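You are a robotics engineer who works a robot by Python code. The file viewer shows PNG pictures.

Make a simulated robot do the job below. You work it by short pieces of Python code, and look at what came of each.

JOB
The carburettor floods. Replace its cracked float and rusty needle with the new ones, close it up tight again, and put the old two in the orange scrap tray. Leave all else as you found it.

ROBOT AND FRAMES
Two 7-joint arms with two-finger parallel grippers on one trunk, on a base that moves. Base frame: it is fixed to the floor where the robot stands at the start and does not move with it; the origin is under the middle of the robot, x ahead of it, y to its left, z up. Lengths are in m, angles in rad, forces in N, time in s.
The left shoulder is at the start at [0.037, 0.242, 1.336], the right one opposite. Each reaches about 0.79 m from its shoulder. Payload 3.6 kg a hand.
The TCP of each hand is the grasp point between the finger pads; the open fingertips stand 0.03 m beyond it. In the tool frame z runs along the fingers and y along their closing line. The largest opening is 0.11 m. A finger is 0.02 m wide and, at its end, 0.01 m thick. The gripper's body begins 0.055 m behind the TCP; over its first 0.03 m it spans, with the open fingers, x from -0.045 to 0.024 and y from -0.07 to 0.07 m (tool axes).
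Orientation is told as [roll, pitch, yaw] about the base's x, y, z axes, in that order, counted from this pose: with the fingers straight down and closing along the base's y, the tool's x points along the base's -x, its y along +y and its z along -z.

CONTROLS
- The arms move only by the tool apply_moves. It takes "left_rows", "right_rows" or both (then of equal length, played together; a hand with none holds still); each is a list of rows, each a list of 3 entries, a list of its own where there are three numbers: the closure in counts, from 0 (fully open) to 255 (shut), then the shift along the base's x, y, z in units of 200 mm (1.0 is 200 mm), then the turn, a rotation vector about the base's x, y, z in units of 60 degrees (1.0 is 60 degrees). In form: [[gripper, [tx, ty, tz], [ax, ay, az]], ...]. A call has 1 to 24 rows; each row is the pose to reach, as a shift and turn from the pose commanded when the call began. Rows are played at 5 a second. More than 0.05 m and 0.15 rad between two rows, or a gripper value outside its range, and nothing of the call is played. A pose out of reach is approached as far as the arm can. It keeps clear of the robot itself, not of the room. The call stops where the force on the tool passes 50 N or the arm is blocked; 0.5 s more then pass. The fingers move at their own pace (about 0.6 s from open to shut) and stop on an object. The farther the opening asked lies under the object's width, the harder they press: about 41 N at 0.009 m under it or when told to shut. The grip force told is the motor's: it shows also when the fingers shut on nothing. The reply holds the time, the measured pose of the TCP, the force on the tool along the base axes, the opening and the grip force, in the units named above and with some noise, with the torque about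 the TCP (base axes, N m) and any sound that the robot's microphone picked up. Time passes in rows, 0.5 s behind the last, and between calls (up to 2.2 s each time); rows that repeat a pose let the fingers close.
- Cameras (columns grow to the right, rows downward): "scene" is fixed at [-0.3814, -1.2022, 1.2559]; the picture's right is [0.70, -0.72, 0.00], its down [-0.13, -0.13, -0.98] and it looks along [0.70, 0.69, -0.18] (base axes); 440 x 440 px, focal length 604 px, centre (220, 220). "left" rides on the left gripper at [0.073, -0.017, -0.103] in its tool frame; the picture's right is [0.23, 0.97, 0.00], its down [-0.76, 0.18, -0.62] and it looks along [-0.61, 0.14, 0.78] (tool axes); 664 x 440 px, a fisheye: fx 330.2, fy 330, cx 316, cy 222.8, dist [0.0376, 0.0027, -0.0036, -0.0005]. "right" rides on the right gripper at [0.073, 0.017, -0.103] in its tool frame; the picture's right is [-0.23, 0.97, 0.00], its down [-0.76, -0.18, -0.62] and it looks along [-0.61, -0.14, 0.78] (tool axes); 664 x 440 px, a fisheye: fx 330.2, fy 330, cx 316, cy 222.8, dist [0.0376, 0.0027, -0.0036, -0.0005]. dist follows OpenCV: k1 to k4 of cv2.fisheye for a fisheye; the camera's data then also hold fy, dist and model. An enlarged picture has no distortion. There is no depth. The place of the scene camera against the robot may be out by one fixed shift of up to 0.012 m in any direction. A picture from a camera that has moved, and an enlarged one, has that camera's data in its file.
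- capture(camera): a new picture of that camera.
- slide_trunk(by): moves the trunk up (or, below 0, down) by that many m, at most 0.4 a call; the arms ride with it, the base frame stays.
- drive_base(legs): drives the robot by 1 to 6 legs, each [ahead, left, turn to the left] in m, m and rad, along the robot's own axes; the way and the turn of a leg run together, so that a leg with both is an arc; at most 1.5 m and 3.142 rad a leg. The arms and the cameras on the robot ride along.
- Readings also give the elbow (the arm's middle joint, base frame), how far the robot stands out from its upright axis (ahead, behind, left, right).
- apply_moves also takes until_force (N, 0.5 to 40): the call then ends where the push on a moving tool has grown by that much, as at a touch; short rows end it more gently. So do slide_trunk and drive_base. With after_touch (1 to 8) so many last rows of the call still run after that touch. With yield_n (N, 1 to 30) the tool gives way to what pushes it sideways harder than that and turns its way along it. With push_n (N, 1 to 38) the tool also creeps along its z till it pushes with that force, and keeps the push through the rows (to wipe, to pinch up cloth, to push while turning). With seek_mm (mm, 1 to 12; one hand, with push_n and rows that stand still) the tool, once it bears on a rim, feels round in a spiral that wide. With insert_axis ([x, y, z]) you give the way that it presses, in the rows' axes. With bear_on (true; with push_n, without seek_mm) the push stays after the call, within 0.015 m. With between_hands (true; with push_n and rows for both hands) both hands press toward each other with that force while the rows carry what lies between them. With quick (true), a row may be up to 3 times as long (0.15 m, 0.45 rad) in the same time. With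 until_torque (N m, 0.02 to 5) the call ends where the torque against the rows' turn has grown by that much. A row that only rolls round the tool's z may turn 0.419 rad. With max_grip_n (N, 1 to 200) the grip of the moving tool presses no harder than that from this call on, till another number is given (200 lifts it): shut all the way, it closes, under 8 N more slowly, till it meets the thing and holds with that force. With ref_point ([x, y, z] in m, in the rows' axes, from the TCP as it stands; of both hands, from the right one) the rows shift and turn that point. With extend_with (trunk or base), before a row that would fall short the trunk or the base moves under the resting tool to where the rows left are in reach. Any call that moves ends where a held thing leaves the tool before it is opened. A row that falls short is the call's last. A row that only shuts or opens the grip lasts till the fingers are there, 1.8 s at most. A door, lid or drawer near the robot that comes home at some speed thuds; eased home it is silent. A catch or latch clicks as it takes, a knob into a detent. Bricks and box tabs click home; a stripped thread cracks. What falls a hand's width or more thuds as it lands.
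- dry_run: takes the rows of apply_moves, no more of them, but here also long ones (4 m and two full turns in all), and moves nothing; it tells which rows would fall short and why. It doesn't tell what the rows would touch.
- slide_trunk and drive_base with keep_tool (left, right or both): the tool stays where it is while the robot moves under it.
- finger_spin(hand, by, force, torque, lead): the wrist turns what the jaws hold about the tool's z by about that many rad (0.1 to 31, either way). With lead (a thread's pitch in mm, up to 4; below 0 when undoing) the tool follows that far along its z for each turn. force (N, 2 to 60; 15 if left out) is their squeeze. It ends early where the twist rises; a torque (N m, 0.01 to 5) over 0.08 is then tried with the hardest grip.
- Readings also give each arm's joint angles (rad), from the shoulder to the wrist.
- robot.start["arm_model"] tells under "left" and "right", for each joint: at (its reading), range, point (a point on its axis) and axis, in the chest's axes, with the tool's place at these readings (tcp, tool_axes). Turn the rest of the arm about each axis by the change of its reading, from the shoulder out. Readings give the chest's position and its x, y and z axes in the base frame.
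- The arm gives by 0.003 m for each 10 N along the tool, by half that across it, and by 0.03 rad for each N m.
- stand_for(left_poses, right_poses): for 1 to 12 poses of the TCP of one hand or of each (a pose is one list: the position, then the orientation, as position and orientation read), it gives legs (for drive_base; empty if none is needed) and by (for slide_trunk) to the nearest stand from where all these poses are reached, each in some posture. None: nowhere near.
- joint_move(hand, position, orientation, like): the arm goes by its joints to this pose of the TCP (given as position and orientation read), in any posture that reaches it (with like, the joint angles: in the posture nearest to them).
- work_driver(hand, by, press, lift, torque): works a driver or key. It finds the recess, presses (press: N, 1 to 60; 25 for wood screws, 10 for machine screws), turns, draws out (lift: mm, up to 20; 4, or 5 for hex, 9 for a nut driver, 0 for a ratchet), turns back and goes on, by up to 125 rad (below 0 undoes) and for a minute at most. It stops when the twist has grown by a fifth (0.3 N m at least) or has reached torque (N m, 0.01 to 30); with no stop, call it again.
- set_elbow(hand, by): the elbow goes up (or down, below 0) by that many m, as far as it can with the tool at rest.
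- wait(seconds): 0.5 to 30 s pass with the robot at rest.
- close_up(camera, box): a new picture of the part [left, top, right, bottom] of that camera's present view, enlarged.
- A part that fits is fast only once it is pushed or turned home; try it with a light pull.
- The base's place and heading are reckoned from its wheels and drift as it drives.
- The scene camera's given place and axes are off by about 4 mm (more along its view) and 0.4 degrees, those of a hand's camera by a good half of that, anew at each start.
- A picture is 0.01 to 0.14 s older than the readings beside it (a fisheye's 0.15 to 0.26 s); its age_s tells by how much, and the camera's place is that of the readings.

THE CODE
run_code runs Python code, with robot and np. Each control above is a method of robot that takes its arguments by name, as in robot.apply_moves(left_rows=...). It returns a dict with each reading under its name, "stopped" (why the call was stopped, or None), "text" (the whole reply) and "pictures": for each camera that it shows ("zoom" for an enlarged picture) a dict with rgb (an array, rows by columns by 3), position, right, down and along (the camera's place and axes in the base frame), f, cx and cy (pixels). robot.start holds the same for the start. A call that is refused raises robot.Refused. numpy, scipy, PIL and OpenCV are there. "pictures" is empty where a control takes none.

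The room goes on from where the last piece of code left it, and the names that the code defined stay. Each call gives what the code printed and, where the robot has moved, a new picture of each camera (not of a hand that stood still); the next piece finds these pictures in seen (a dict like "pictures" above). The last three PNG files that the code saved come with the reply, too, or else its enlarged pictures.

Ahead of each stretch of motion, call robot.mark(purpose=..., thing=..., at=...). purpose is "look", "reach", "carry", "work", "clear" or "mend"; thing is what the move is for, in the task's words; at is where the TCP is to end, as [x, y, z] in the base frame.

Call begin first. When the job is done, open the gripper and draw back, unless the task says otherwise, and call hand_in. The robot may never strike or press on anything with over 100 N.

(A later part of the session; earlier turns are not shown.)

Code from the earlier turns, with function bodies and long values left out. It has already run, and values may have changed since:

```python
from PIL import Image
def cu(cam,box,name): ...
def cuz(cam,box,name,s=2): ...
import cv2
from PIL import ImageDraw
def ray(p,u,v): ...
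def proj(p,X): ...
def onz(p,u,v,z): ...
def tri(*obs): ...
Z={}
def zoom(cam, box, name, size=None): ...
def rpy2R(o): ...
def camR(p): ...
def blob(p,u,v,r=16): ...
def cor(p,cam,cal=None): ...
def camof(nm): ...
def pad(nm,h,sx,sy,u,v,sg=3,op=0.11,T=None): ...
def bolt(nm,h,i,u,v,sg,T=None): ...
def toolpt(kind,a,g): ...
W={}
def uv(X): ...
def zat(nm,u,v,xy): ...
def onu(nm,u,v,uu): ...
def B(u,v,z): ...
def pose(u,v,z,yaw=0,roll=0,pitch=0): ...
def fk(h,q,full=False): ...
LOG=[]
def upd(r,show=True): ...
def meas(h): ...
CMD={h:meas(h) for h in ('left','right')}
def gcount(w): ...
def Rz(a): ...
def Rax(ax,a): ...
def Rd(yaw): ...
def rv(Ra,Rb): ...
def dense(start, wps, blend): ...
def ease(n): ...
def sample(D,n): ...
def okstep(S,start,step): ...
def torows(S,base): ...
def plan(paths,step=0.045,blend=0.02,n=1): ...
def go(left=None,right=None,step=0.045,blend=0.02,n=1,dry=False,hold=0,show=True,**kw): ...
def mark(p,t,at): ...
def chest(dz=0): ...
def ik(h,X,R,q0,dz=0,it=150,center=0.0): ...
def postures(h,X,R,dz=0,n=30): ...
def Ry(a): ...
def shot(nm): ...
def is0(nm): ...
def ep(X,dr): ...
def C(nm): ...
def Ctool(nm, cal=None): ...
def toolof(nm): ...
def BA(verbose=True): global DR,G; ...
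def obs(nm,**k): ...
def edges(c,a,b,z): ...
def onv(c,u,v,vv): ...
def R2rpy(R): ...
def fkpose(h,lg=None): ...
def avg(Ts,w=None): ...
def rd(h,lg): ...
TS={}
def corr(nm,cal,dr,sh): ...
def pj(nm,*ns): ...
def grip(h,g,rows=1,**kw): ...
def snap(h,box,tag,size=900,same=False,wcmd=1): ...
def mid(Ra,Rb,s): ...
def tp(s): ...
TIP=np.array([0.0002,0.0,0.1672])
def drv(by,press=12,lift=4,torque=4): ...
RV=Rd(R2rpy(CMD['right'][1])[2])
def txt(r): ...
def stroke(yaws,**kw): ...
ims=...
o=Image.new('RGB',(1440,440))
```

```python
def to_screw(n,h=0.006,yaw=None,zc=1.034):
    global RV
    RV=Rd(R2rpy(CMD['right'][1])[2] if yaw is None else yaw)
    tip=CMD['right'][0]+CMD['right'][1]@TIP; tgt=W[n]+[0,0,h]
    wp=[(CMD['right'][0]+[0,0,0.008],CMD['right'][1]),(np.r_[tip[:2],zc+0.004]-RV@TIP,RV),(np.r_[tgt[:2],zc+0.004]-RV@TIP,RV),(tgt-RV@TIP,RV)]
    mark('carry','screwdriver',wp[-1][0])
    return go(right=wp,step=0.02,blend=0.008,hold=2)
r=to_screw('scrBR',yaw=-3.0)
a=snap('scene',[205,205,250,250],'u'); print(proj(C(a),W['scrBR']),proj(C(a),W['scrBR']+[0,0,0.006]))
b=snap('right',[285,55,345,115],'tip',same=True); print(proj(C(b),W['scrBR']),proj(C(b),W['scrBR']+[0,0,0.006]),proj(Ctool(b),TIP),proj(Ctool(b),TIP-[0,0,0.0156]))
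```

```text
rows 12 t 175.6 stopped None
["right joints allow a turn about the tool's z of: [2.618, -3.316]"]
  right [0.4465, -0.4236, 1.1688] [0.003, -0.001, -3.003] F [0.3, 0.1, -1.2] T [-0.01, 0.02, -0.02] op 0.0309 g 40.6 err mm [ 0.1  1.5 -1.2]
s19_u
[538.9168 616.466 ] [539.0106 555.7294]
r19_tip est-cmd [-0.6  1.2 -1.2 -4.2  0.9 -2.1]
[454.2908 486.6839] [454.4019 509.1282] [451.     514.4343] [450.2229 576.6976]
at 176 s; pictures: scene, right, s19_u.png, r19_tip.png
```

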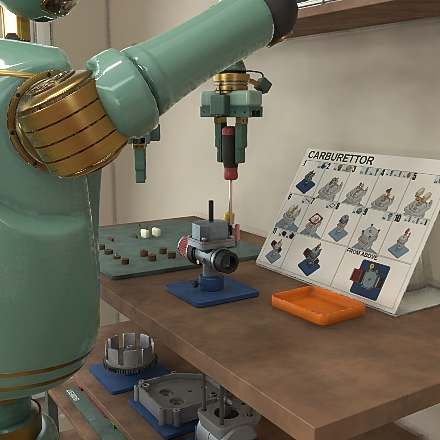

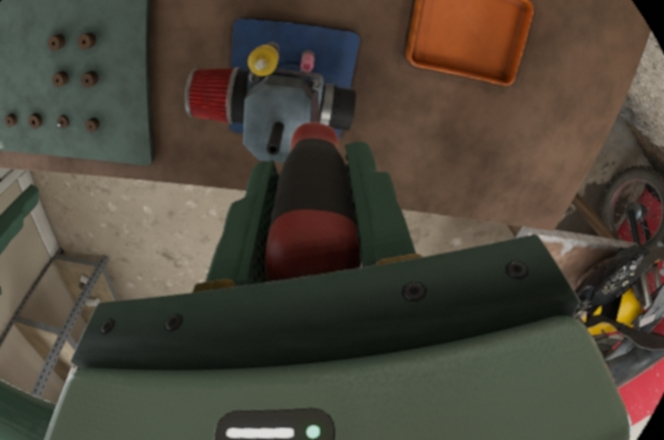

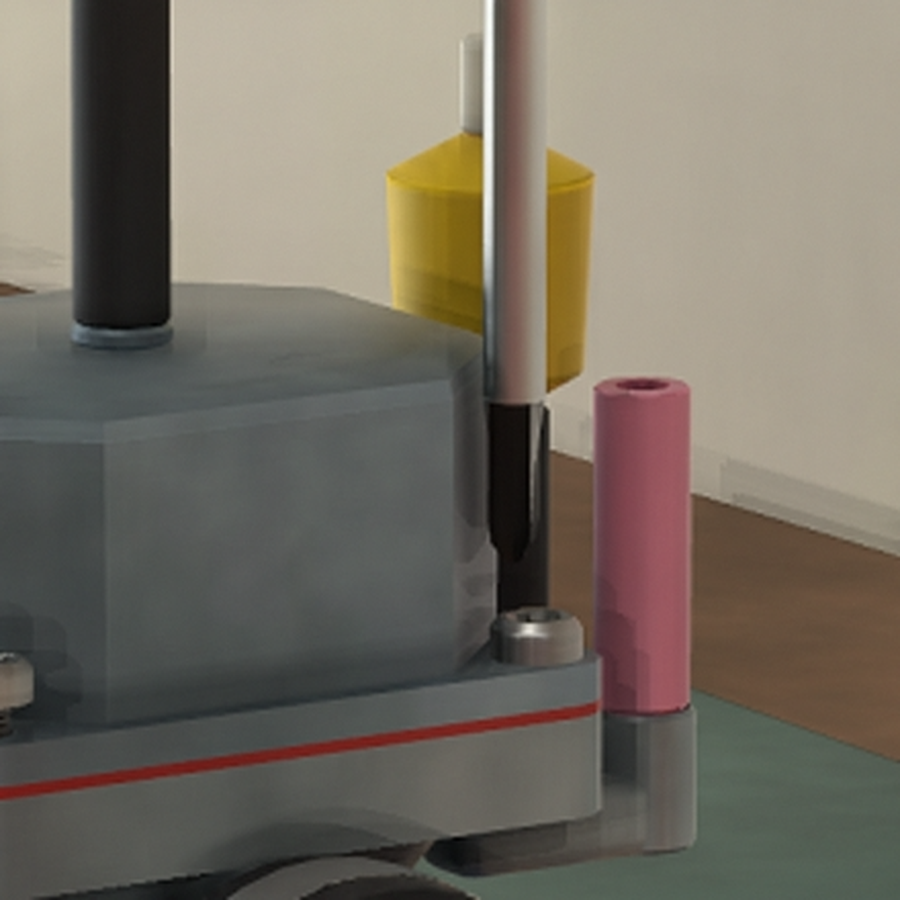

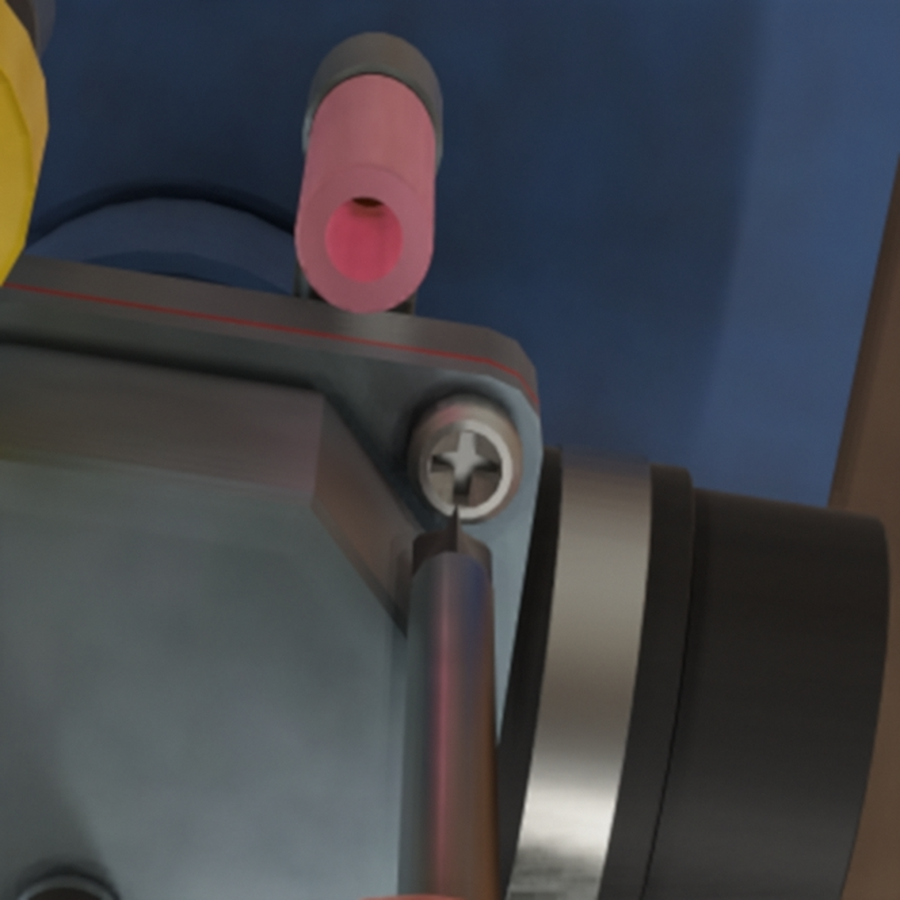

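```python
def reltri(ref,*ob):
    # ob: (picture, pixel of the reference point, pixel of the sought point); cancels each camera's local error
    o=[]
    for nm,pr,pq in ob:
        c=C(nm); d=proj(c,ref)-np.array(pr); o.append((c,pq[0]+d[0],pq[1]+d[1]))
    X,e=tri(*o); return X,e
Xb,e=reltri(W['scrBR'],(a,(538,616),(516,400)),(b,(465,468),(452,590))); print(uv(Xb-W['scrBR']),e)
obs(b,scrBR=(465,468),pink=(365,240)); obs('r16_tip',scrBR=(535,115),scrBL=(214,83),hose=(332,404))
off=(W['scrBR']-Xb)*[1,1,0]
X=CMD['right'][0]+off+[0,0,-0.0005]
mark('work','back right bowl screw',X)
r=go(right=[(X,RV)])
r=drv(-26)
a=snap('scene',[175,205,245,275],'u')
```

```text
[-0.0026  0.0004  0.0215] [0.0002, 0.0002]
rows 1 t 176.2 stopped None
["right joints allow a turn about the tool's z of: [2.618, -3.142]"]
  right [0.4453, -0.4247, 1.1681] [0.003, -0.001, -3.003] F [-0.2, -0.5, -1.5] T [0.0, 0.04, 0.0] op 0.0309 g 41.5 err mm [-3.4  1.4 -1.4]
t 230.1 stopped None
  right [0.4468, -0.4262, 1.1664] [0.001, 0.007, -0.383] F [1.3, 0.9, -1.0] T [-0.03, 0.0, -0.04] op 0.0309 g 41.0
['turned: -8.255']
[2.192, 0.045, -1.829, 1.37, -1.567, 1.768, -2.318]
s20_u
at 230 s; pictures: scene, right, s20_u.png
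```

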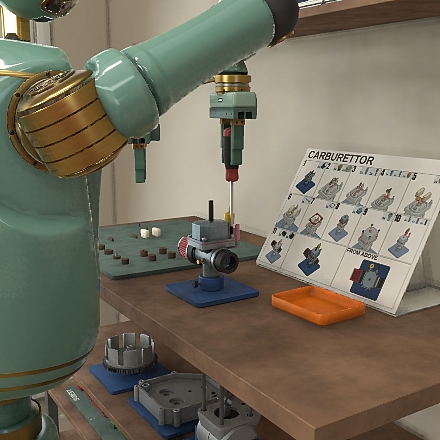

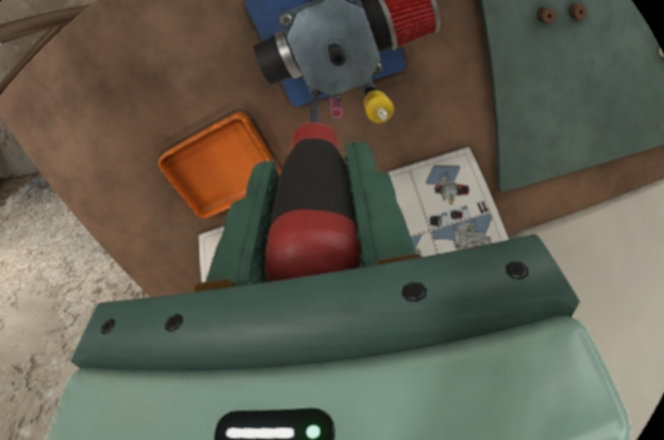

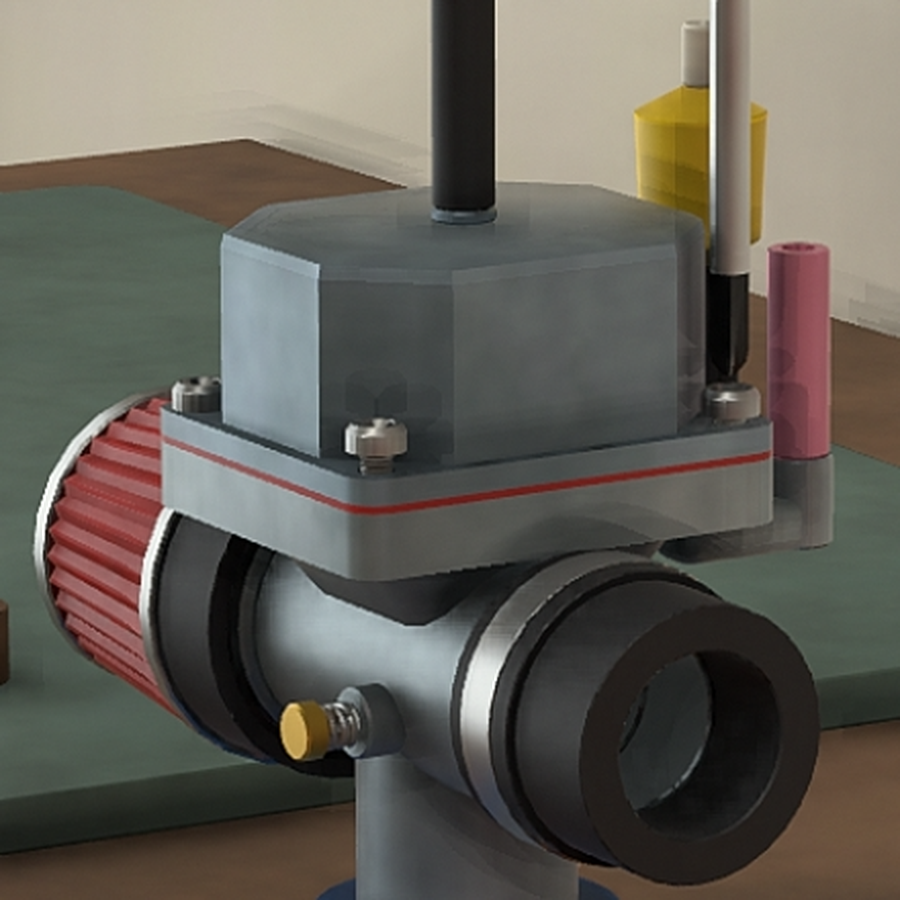

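```python
r=drv(-20,press=10,torque=0.25)
a=snap('scene',[175,205,245,275],'u')
```

```text
t 278.5 stopped None
  right [0.4474, -0.4257, 1.1676] [-0.002, 0.011, -0.718] F [-0.1, 0.1, -0.6] T [-0.01, 0.03, 0.01] op 0.0308 g 40.5
['turned: -15.935']
[2.196, 0.038, -1.833, 1.358, -1.564, 1.777, -1.995]
s21_u
at 279 s; pictures: scene, right, s21_u.png
```

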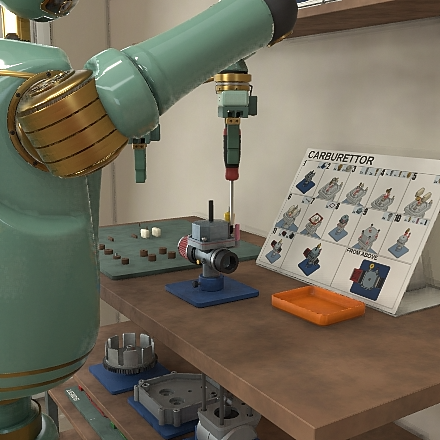

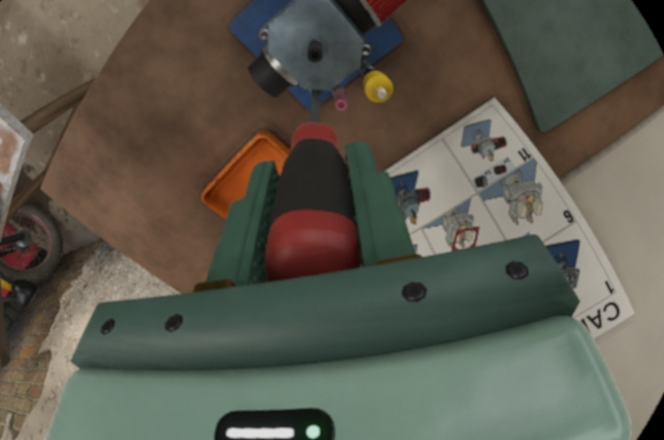

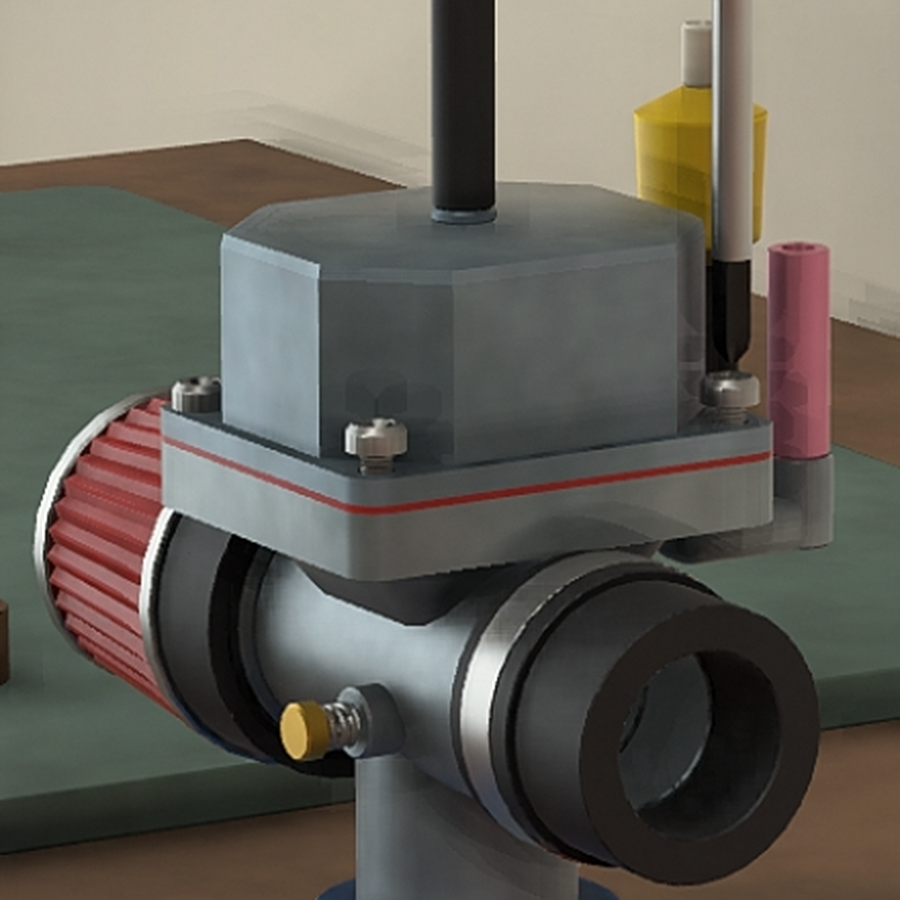

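```python
def crop3(nm,X,half=0.009,px=400):
    c=C(nm); p0=proj(c,X); s=c['f']/((X-c['position'])@c['along']); r=half*s
    return Image.fromarray(Z[nm]['rgb']).transform((px,px),Image.EXTENT,(p0[0]-r,p0[1]-r,p0[0]+r,p0[1]+r),Image.BICUBIC)
def strip(ims,name='cmp.png'):
    o=Image.new('RGB',(sum(m.width for m in ims),max(m.height for m in ims))); x=0
    for m in ims: o.paste(m,(x,0)); x+=m.width
    o.save(name)
ims=[crop3(k,W['scrBR']) for k in ('s11_u0','s20_u','s21_u')]+[crop3('s21_u',W['scrFR'])]
for m in ims:
    d=ImageDraw.Draw(m); d.line([200,0,200,400],fill=(0,255,0)); d.line([0,200,30,200],fill=(0,255,0)); d.line([0,200-70,30,200-70],fill=(255,0,0))
strip(ims)
```

```text
at 279 s; pictures: cmp.png
```

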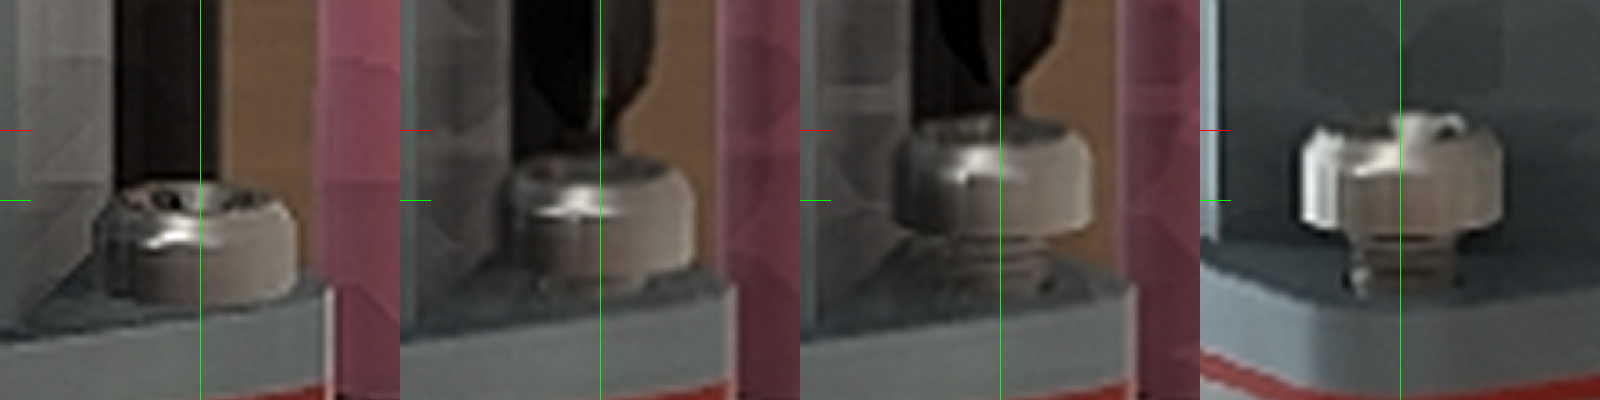

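```python
r=robot.apply_moves(right_rows=[[255,[0,0,-0.002/0.2],[0,0,0]]]+[[255,[0,0,-0.003/0.2],[0,0,0]]]*4,push_n=8); upd(r,'right'); print(txt(r))
r=stroke([0.1,0.25,0.4,0.55,0.7,0.85,1.0,1.15],push_n=8,until_torque=0.2)
a=snap('scene',[175,205,245,275],'u')
ims=[crop3(k,W['scrBR']) for k in ('s21_u',a)]+[crop3(a,W['scrFR'])]
strip(ims)
```

```text
t 279.7 stopped None
  right [0.4468, -0.4253, 1.1628] [-0.003, 0.006, -0.717] F [0.7, -0.1, 7.3] T [-0.08, 0.01, -0.01] op 0.0308 g 40.9
["right joints allow a turn about the tool's z of: [4.887, -0.873]"]
t 281.6 stopped None
  right [0.4465, -0.4258, 1.1628] [-0.001, 0.004, 0.311] F [-0.2, 1.3, 5.8] T [0.06, -0.02, -0.01] op 0.0308 g 40.5
['right hand out of reach, approached as far as the arm can: row 8 (row 8: joint 7 at its end (1 is at the shoulder); short by 0.0 m and 0.105 rad)', "right joints allow a turn about the tool's z of: [5.934, 0.0]"]
s22_u
at 282 s; pictures: scene, right, s22_u.png, cmp.png
```

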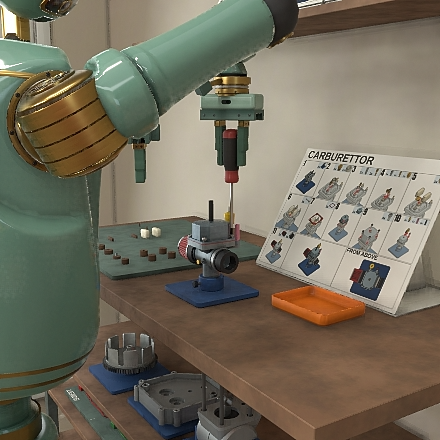

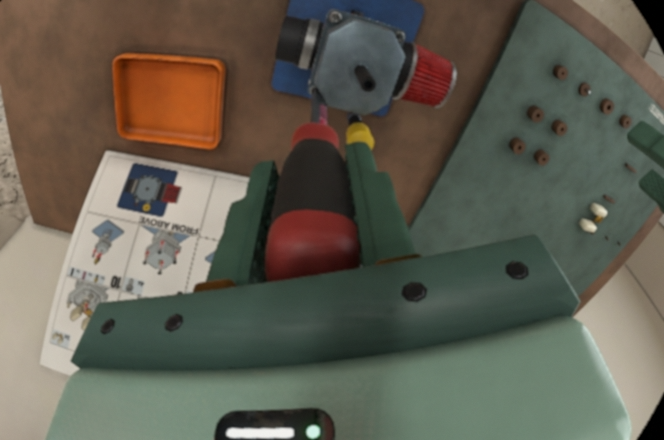

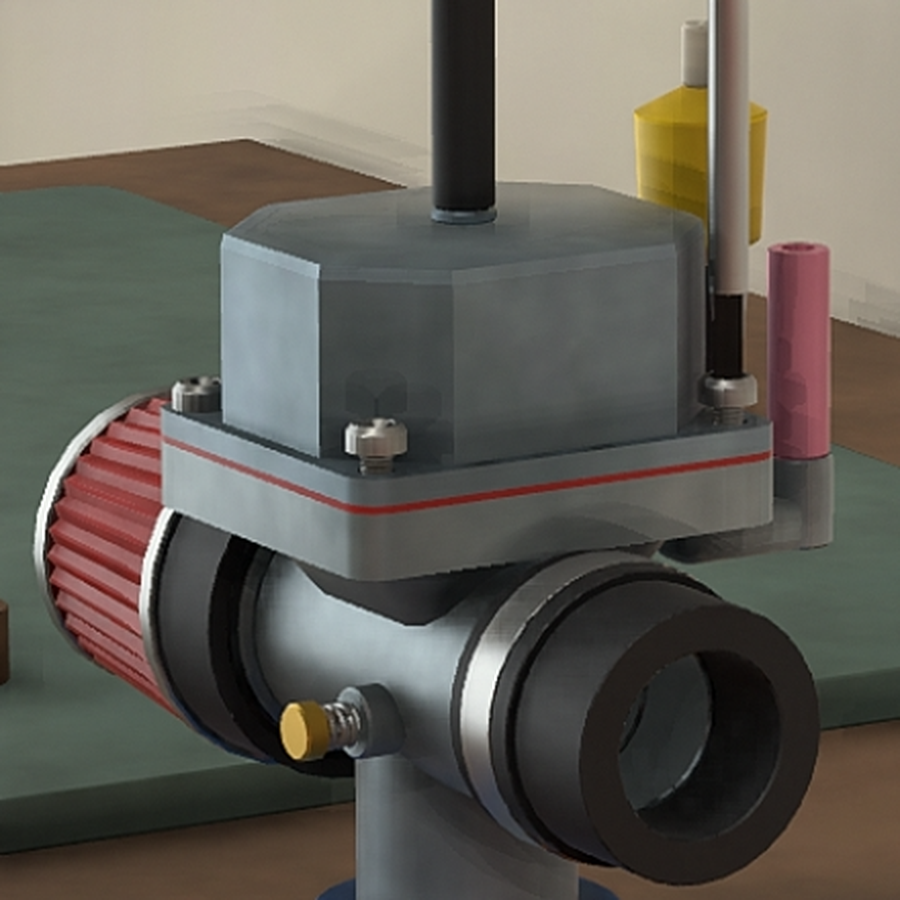

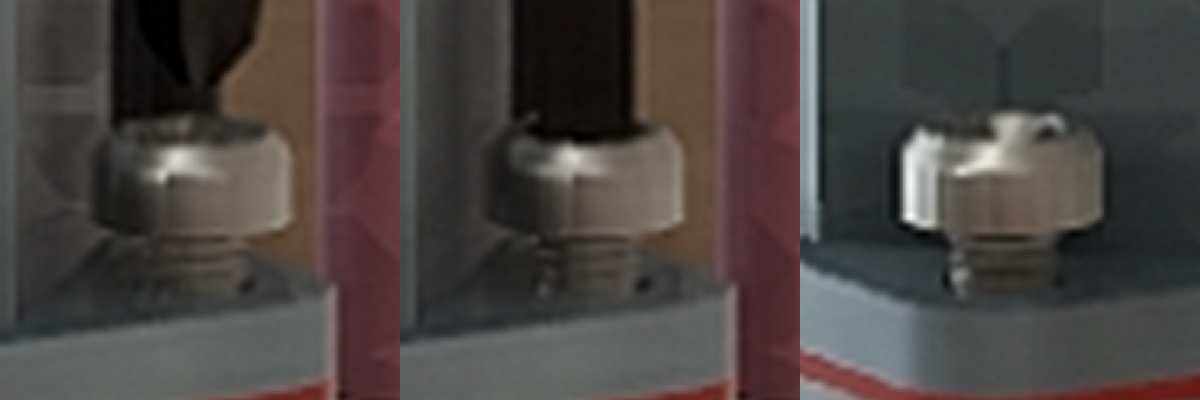

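```python
TIP=np.array([-0.0005,0.0,0.1672])
r=to_screw('scrBL',yaw=-1.85)
a=snap('scene',[185,195,245,255],'u'); print(proj(C(a),W['scrBL']+[0,0,0.06]),proj(C(a),W['scrBL']+[0,0,0.0216]))
b=snap('right',[285,55,345,115],'tip',same=True); print(proj(C(b),W['scrBL']),proj(C(b),W['scrBL']+[0,0,0.0216]),proj(Ctool(b),TIP-[0,0,0.0156]))
c_=snap('left',[75,205,155,285],'tip',same=True); print(proj(C(c_),W['scrBL']),proj(C(c_),W['scrBL']+[0,0,0.006]))
```

```text
rows 43 t 290.6 stopped None
["right joints allow a turn about the tool's z of: [4.014, -2.094]"]
  right [0.4604, -0.3738, 1.1662] [-0.003, 0.003, -1.841] F [0.1, 0.0, -0.9] T [0.02, 0.01, -0.01] op 0.0308 g 41.2 err mm [ 1.8  0.1 -3.8]
s23_u
[487.2577  99.0896] [488.1141 383.9634]
r23_tip est-cmd [ 1.5 -0.2 -3.9  3.9  2.3  7.7]
[448.648  522.6315] [446.2332 609.1829] [452.4244 586.3618]
l23_tip est-cmd [-2.   1.7  0.3 -7.1 -2.3  2.4]
[558.713  385.1975] [530.7744 421.1323]
at 291 s; pictures: scene, right, s23_u.png, r23_tip.png, l23_tip.png
```

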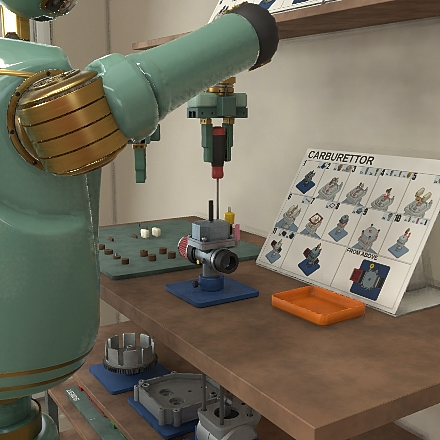

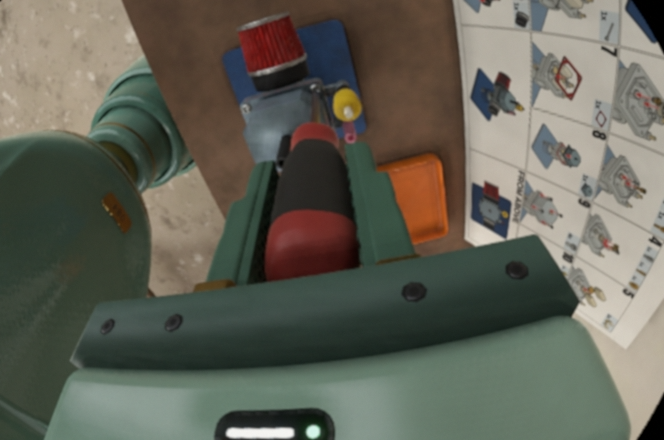

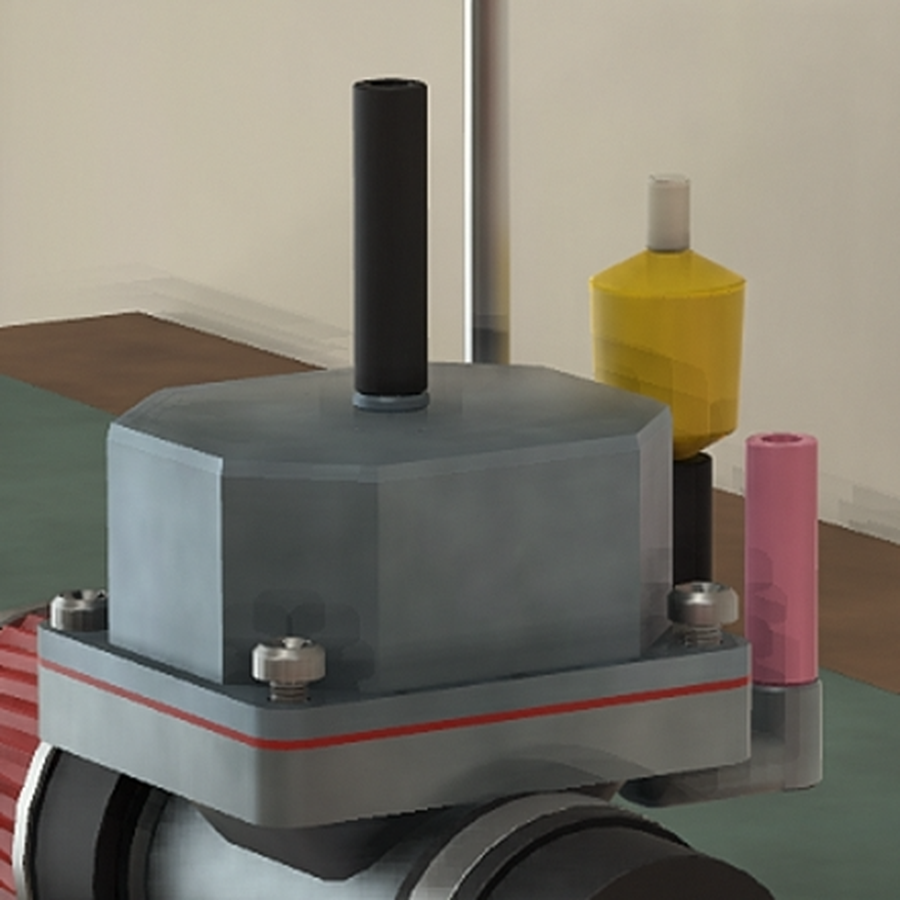

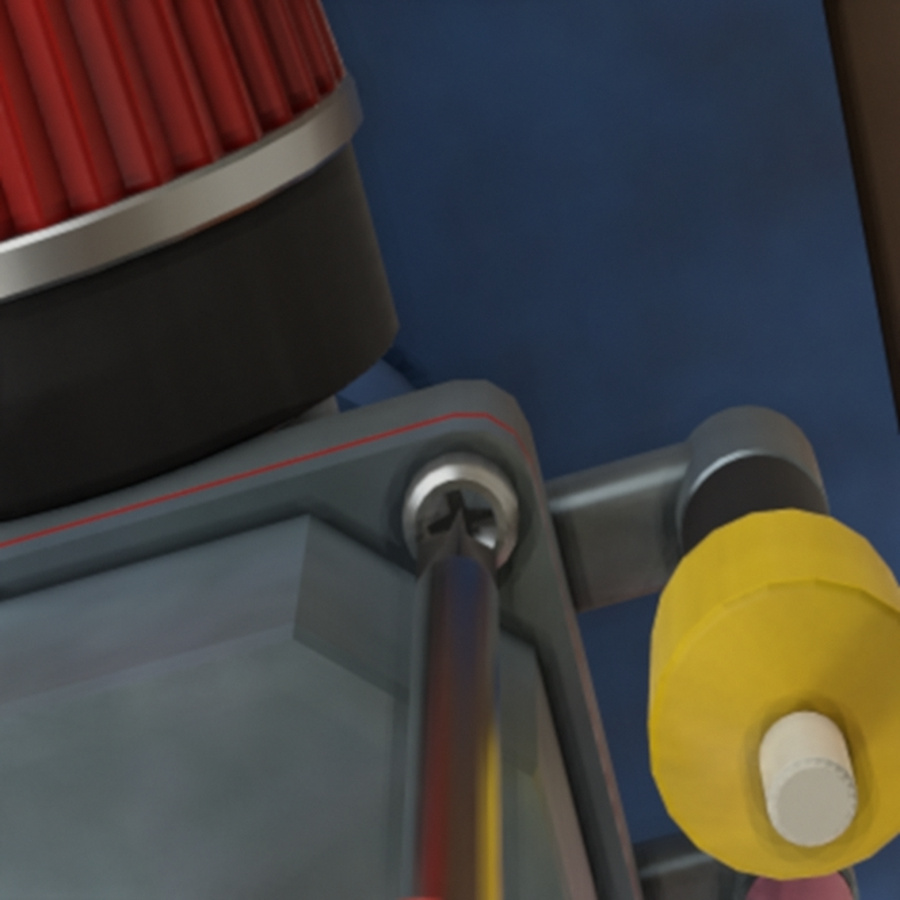

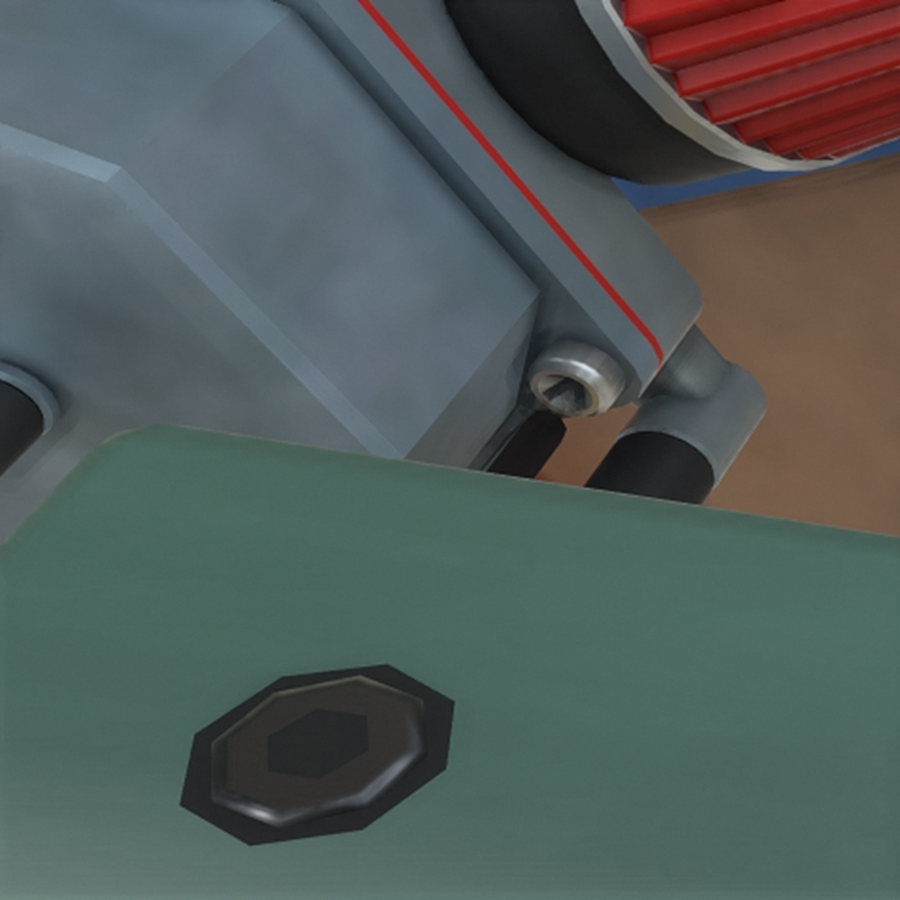

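```python
obs(b,scrBL=(461,521),ytop=(816,802))
CMD['right']=TS[shot(b)]
mark('work','back left bowl screw',CMD['right'][0])
r=drv(-26)
c1=snap('left',[75,205,155,285],'tip')
strip([crop3(k,W['scrBL'],0.012) for k in (c_,c1)])
```

```text
t 347.6 stopped None
  right [0.4603, -0.3756, 1.1659] [0.003, 0.012, -0.374] F [0.3, -0.8, -1.0] T [-0.01, 0.01, -0.05] op 0.0307 g 41.0
['turned: -2.985']
[2.142, -0.117, -1.778, 1.168, -1.62, 1.843, -2.365]
l24_tip est-cmd [-1.5  1.9  0.2 -6.7 -1.5  2.2]
at 348 s; pictures: scene, right, l24_tip.png, cmp.png
```

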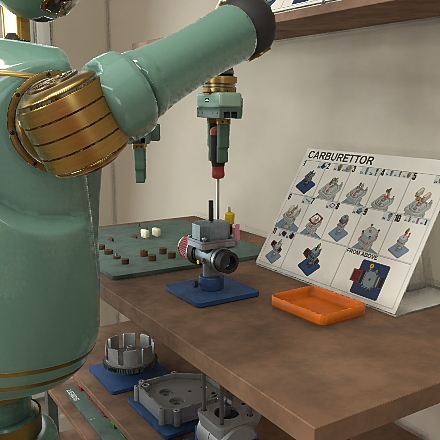

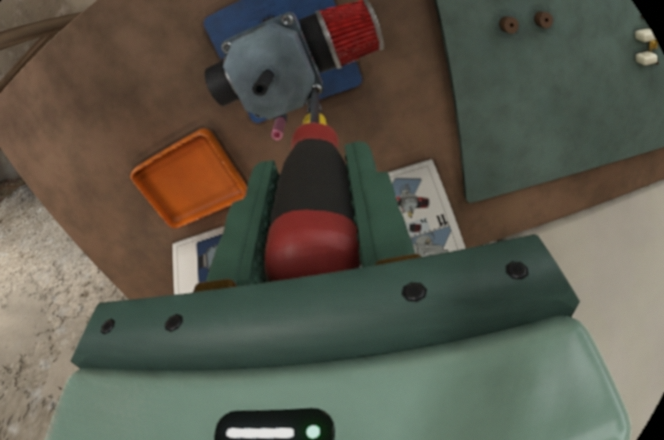

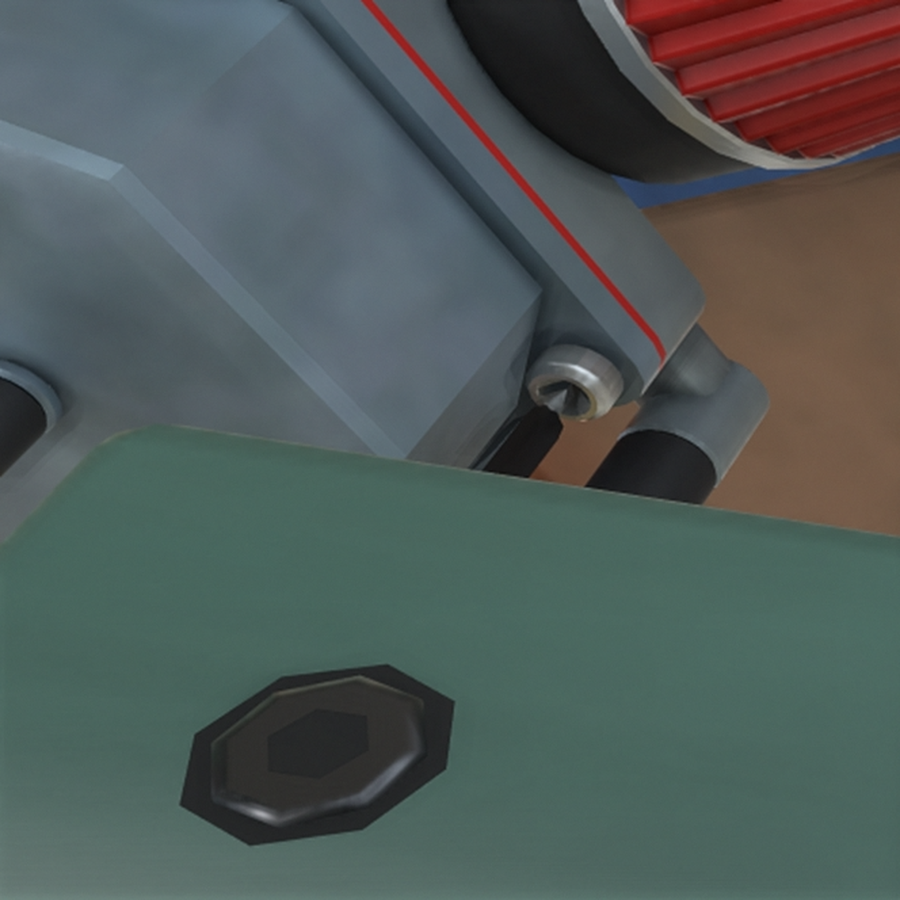

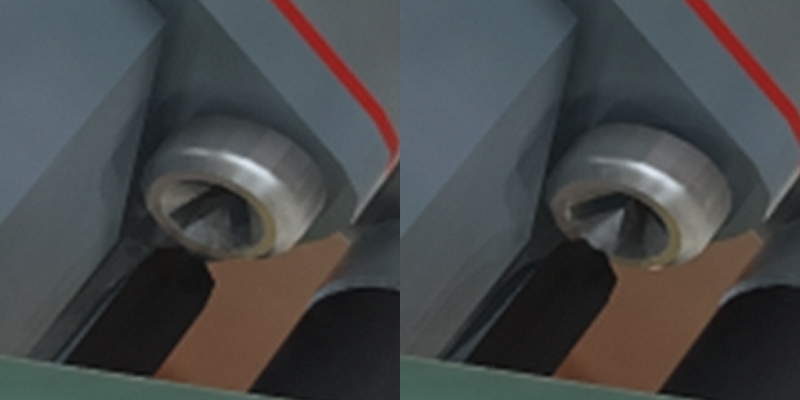

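```python
r=drv(-21,press=10,torque=0.3)
c2=snap('left',[75,205,155,285],'tip')
def rise(nm,n,px,ref=None):
    c=C(nm); p0=proj(c,W[n]); p1=proj(c,W[n]+[0,0,0.003]); d=(p1-p0)/3; return d
strip([crop3(k,W['scrBL'],0.012) for k in (c_,c1,c2)])
```

```text
t 398.8 stopped None
  right [0.4581, -0.3772, 1.1676] [0.004, 0.015, -0.729] F [0.2, -0.4, -0.6] T [0.0, 0.04, 0.0] op 0.0303 g 40.5
['turned: -17.488']
[2.185, -0.122, -1.822, 1.171, -1.546, 1.806, -2.011]
l25_tip est-cmd [-2.3  1.8  0.1 -6.8 -2.2  1.6]
at 399 s; pictures: scene, right, l25_tip.png, cmp.png
```

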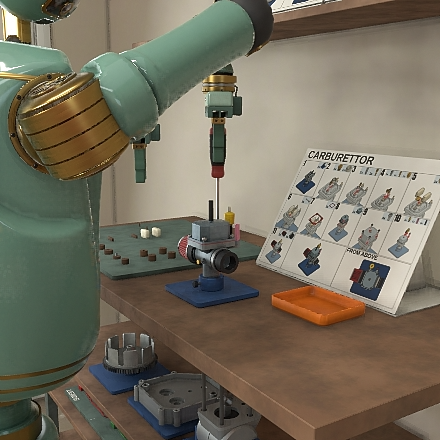

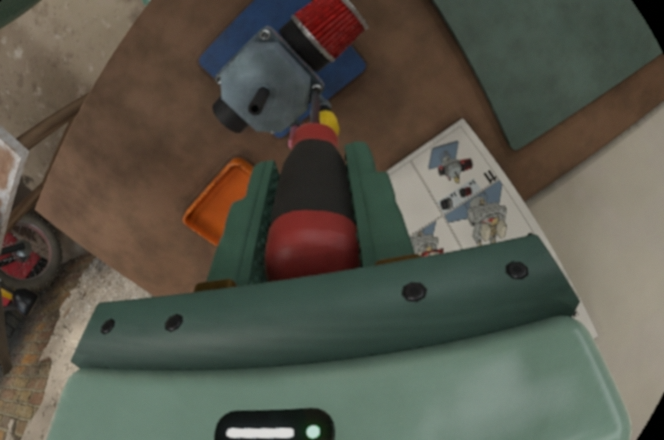

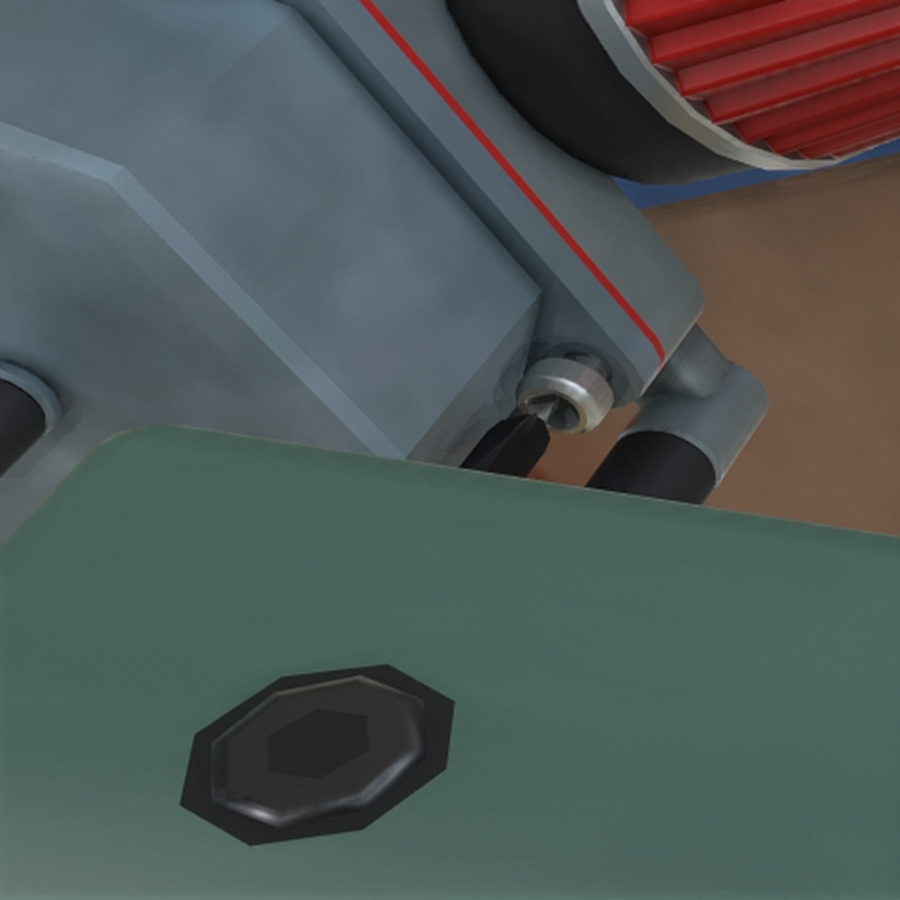

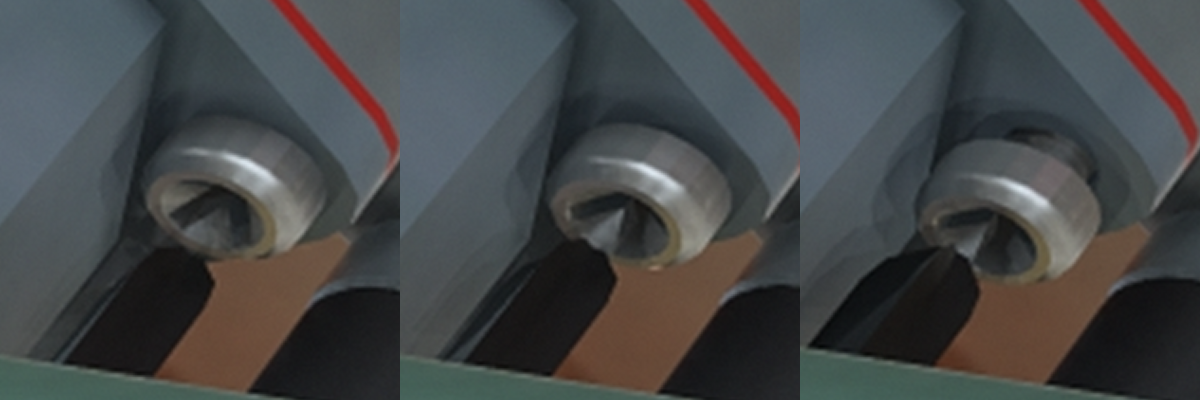

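```python
def seat(h=0.003):
    r=robot.apply_moves(right_rows=[[255,[0,0,-0.66*h/0.2],[0,0,0]]]+[[255,[0,0,-h/0.2],[0,0,0]]]*4,push_n=8); upd(r,'right'); return r
r=seat()
r=stroke([0.1,0.25,0.4,0.55,0.7,0.85,1.0],push_n=8,until_torque=0.2)
c3=snap('left',[75,205,155,285],'tip')
def shift(a,b,box):
    A=cv2.cvtColor(Z[a]['rgb'],cv2.COLOR_RGB2GRAY).astype(np.float32); Bq=cv2.cvtColor(Z[b]['rgb'],cv2.COLOR_RGB2GRAY).astype(np.float32)
    x0,y0,x1,y1=box; m=40; R=cv2.matchTemplate(Bq[y0-m:y1+m,x0-m:x1+m],A[y0:y1,x0:x1],cv2.TM_CCOEFF_NORMED); j,i=np.unravel_index(R.argmax(),R.shape)
    f=lambda l,c,r:0.5*(l-r)/(l-2*c+r)
    return np.array([i-m+f(*R[j,i-1:i+2]),j-m+f(*R[j-1:j+2,i])])
for k in (c1,c2,c3): print(shift(c_,k,(545,340,625,385))-shift(c_,k,(560,200,700,340)))
```

```text
t 400.0 stopped None
  right [0.4578, -0.3751, 1.1637] [0.006, 0.015, -0.727] F [-0.8, -0.5, 7.4] T [-0.05, 0.0, 0.03] op 0.0303 g 40.9
t 401.9 stopped None
  right [0.4575, -0.3757, 1.163] [0.003, 0.003, 0.272] F [0.3, -0.4, 8.4] T [-0.01, -0.11, 0.01] op 0.0302 g 40.7
["right joints allow a turn about the tool's z of: [5.934, 0.0]"]
l26_tip est-cmd [-2.6  1.8  0.2 -6.8 -2.4  0.9]
[-5.1544  4.4868]
[-14.2031  16.8249]
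[-15.4417  17.1314]
at 402 s; pictures: scene, right, l26_tip.png
```

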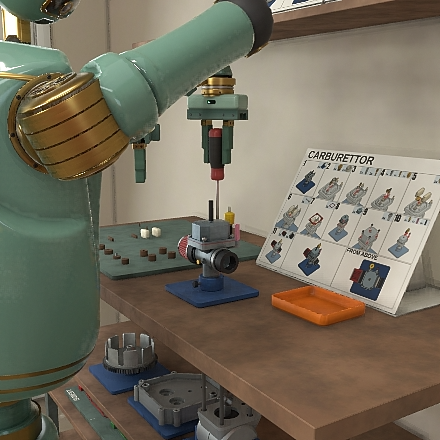

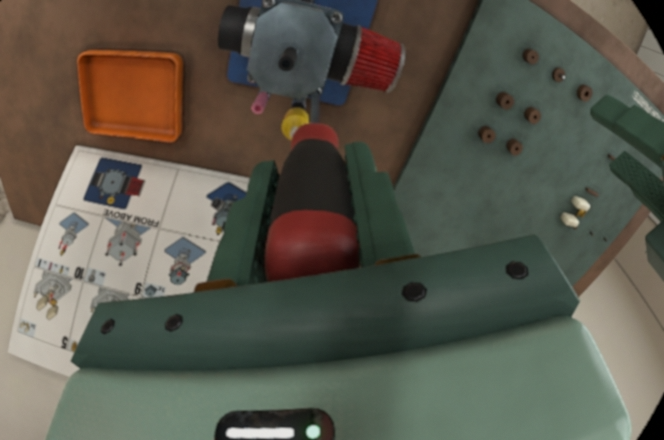

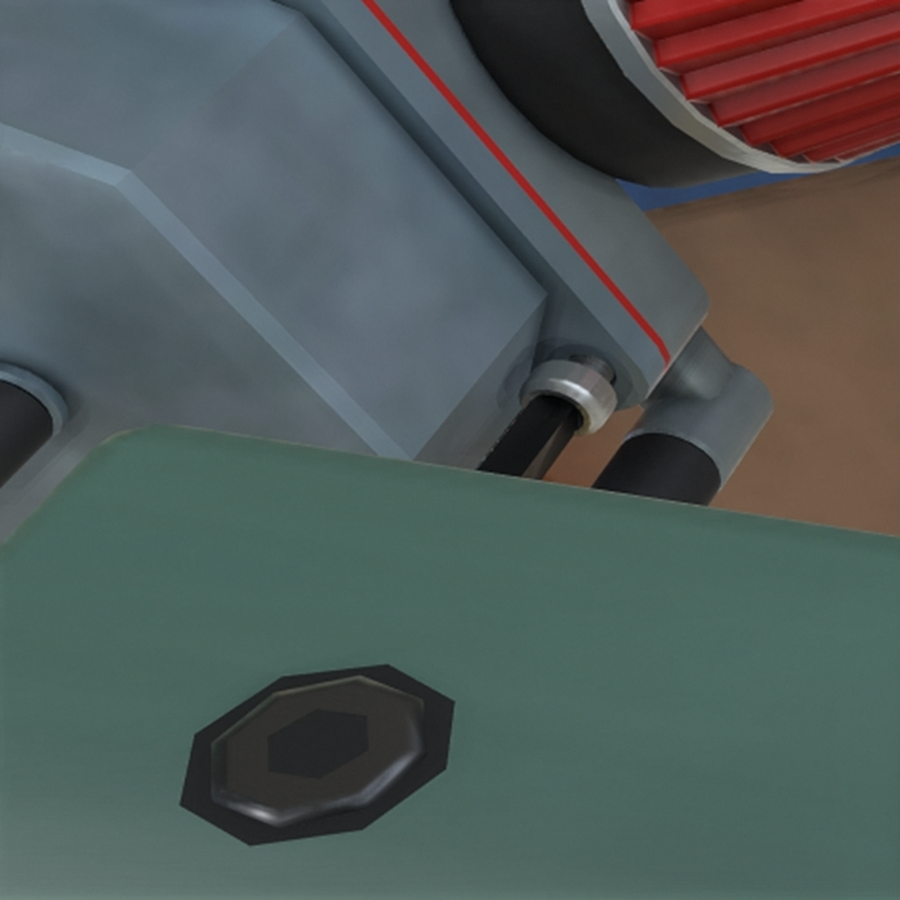

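```python
def cycle(back,fwd,tq=0.2,lift=0.005,push=8,pushed=0.0024):
    # lift out, wind the wrist by 'back' (yaw), set in again, turn by 'fwd'
    up=lift+pushed; n=int(np.ceil(abs(back)/0.39))+1
    rows=[[255,[0,0,up*0.6/0.2],[0,0,0]],[255,[0,0,up/0.2],[0,0,0]]]+[[255,[0,0,up/0.2],[0,0,float(back*s/(np.pi/3))]] for s in np.interp(np.arange(1,n+1),[0,1,n-1,n],[0,0.5/(n-1),1-0.5/(n-1),1])]
    rows+=[[255,[0,0,(pushed+0.002)/0.2],[0,0,float(back/(np.pi/3))]]]
    r=robot.apply_moves(right_rows=rows); upd(r,'right')
    r=seat(0.003)
    n=int(np.ceil(abs(fwd)/0.35))+1
    return stroke(list(fwd*np.interp(np.arange(1,n+1),[0,1,n-1,n],[0,0.4/(n-1),1-0.5/(n-1),1])),push_n=push,until_torque=tq)
r=cycle(-np.pi,2.6)
c4=snap('left',[75,205,155,285],'tip')
print(shift(c_,c4,(545,340,625,385))-shift(c_,c4,(560,200,700,340)))
```

```text
t 405.1 stopped None
  right [0.4584, -0.376, 1.1645] [-0.005, 0.014, -2.863] F [0.6, 1.7, 2.2] T [0.15, 0.03, -0.03] op 0.0288 g 41.3
t 406.4 stopped None
  right [0.4581, -0.3761, 1.1643] [-0.008, 0.015, -2.863] F [-0.9, 1.4, 6.2] T [0.26, 0.08, -0.01] op 0.0288 g 41.0
t 408.1 stopped stopped in row 7 (right hand): the torque grew by the amount asked; the commanded pose is now the measured one
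  right [0.459, -0.3775, 1.163] [-0.001, 0.019, -1.487] F [0.0, -0.7, -0.2] T [-0.06, 0.11, 0.02] op 0.0327 g 40.6
["right joints allow a turn about the tool's z of: [4.538, -1.745]", 'stopped in row 7 (right hand): the torque grew by the amount asked; the commanded pose is now the measured one']
l27_tip est-cmd [-2.5  1.9 -0.1 -6.5 -1.7  1.9]
[-15.0159  17.7734]
at 408 s; pictures: scene, right, l27_tip.png
```

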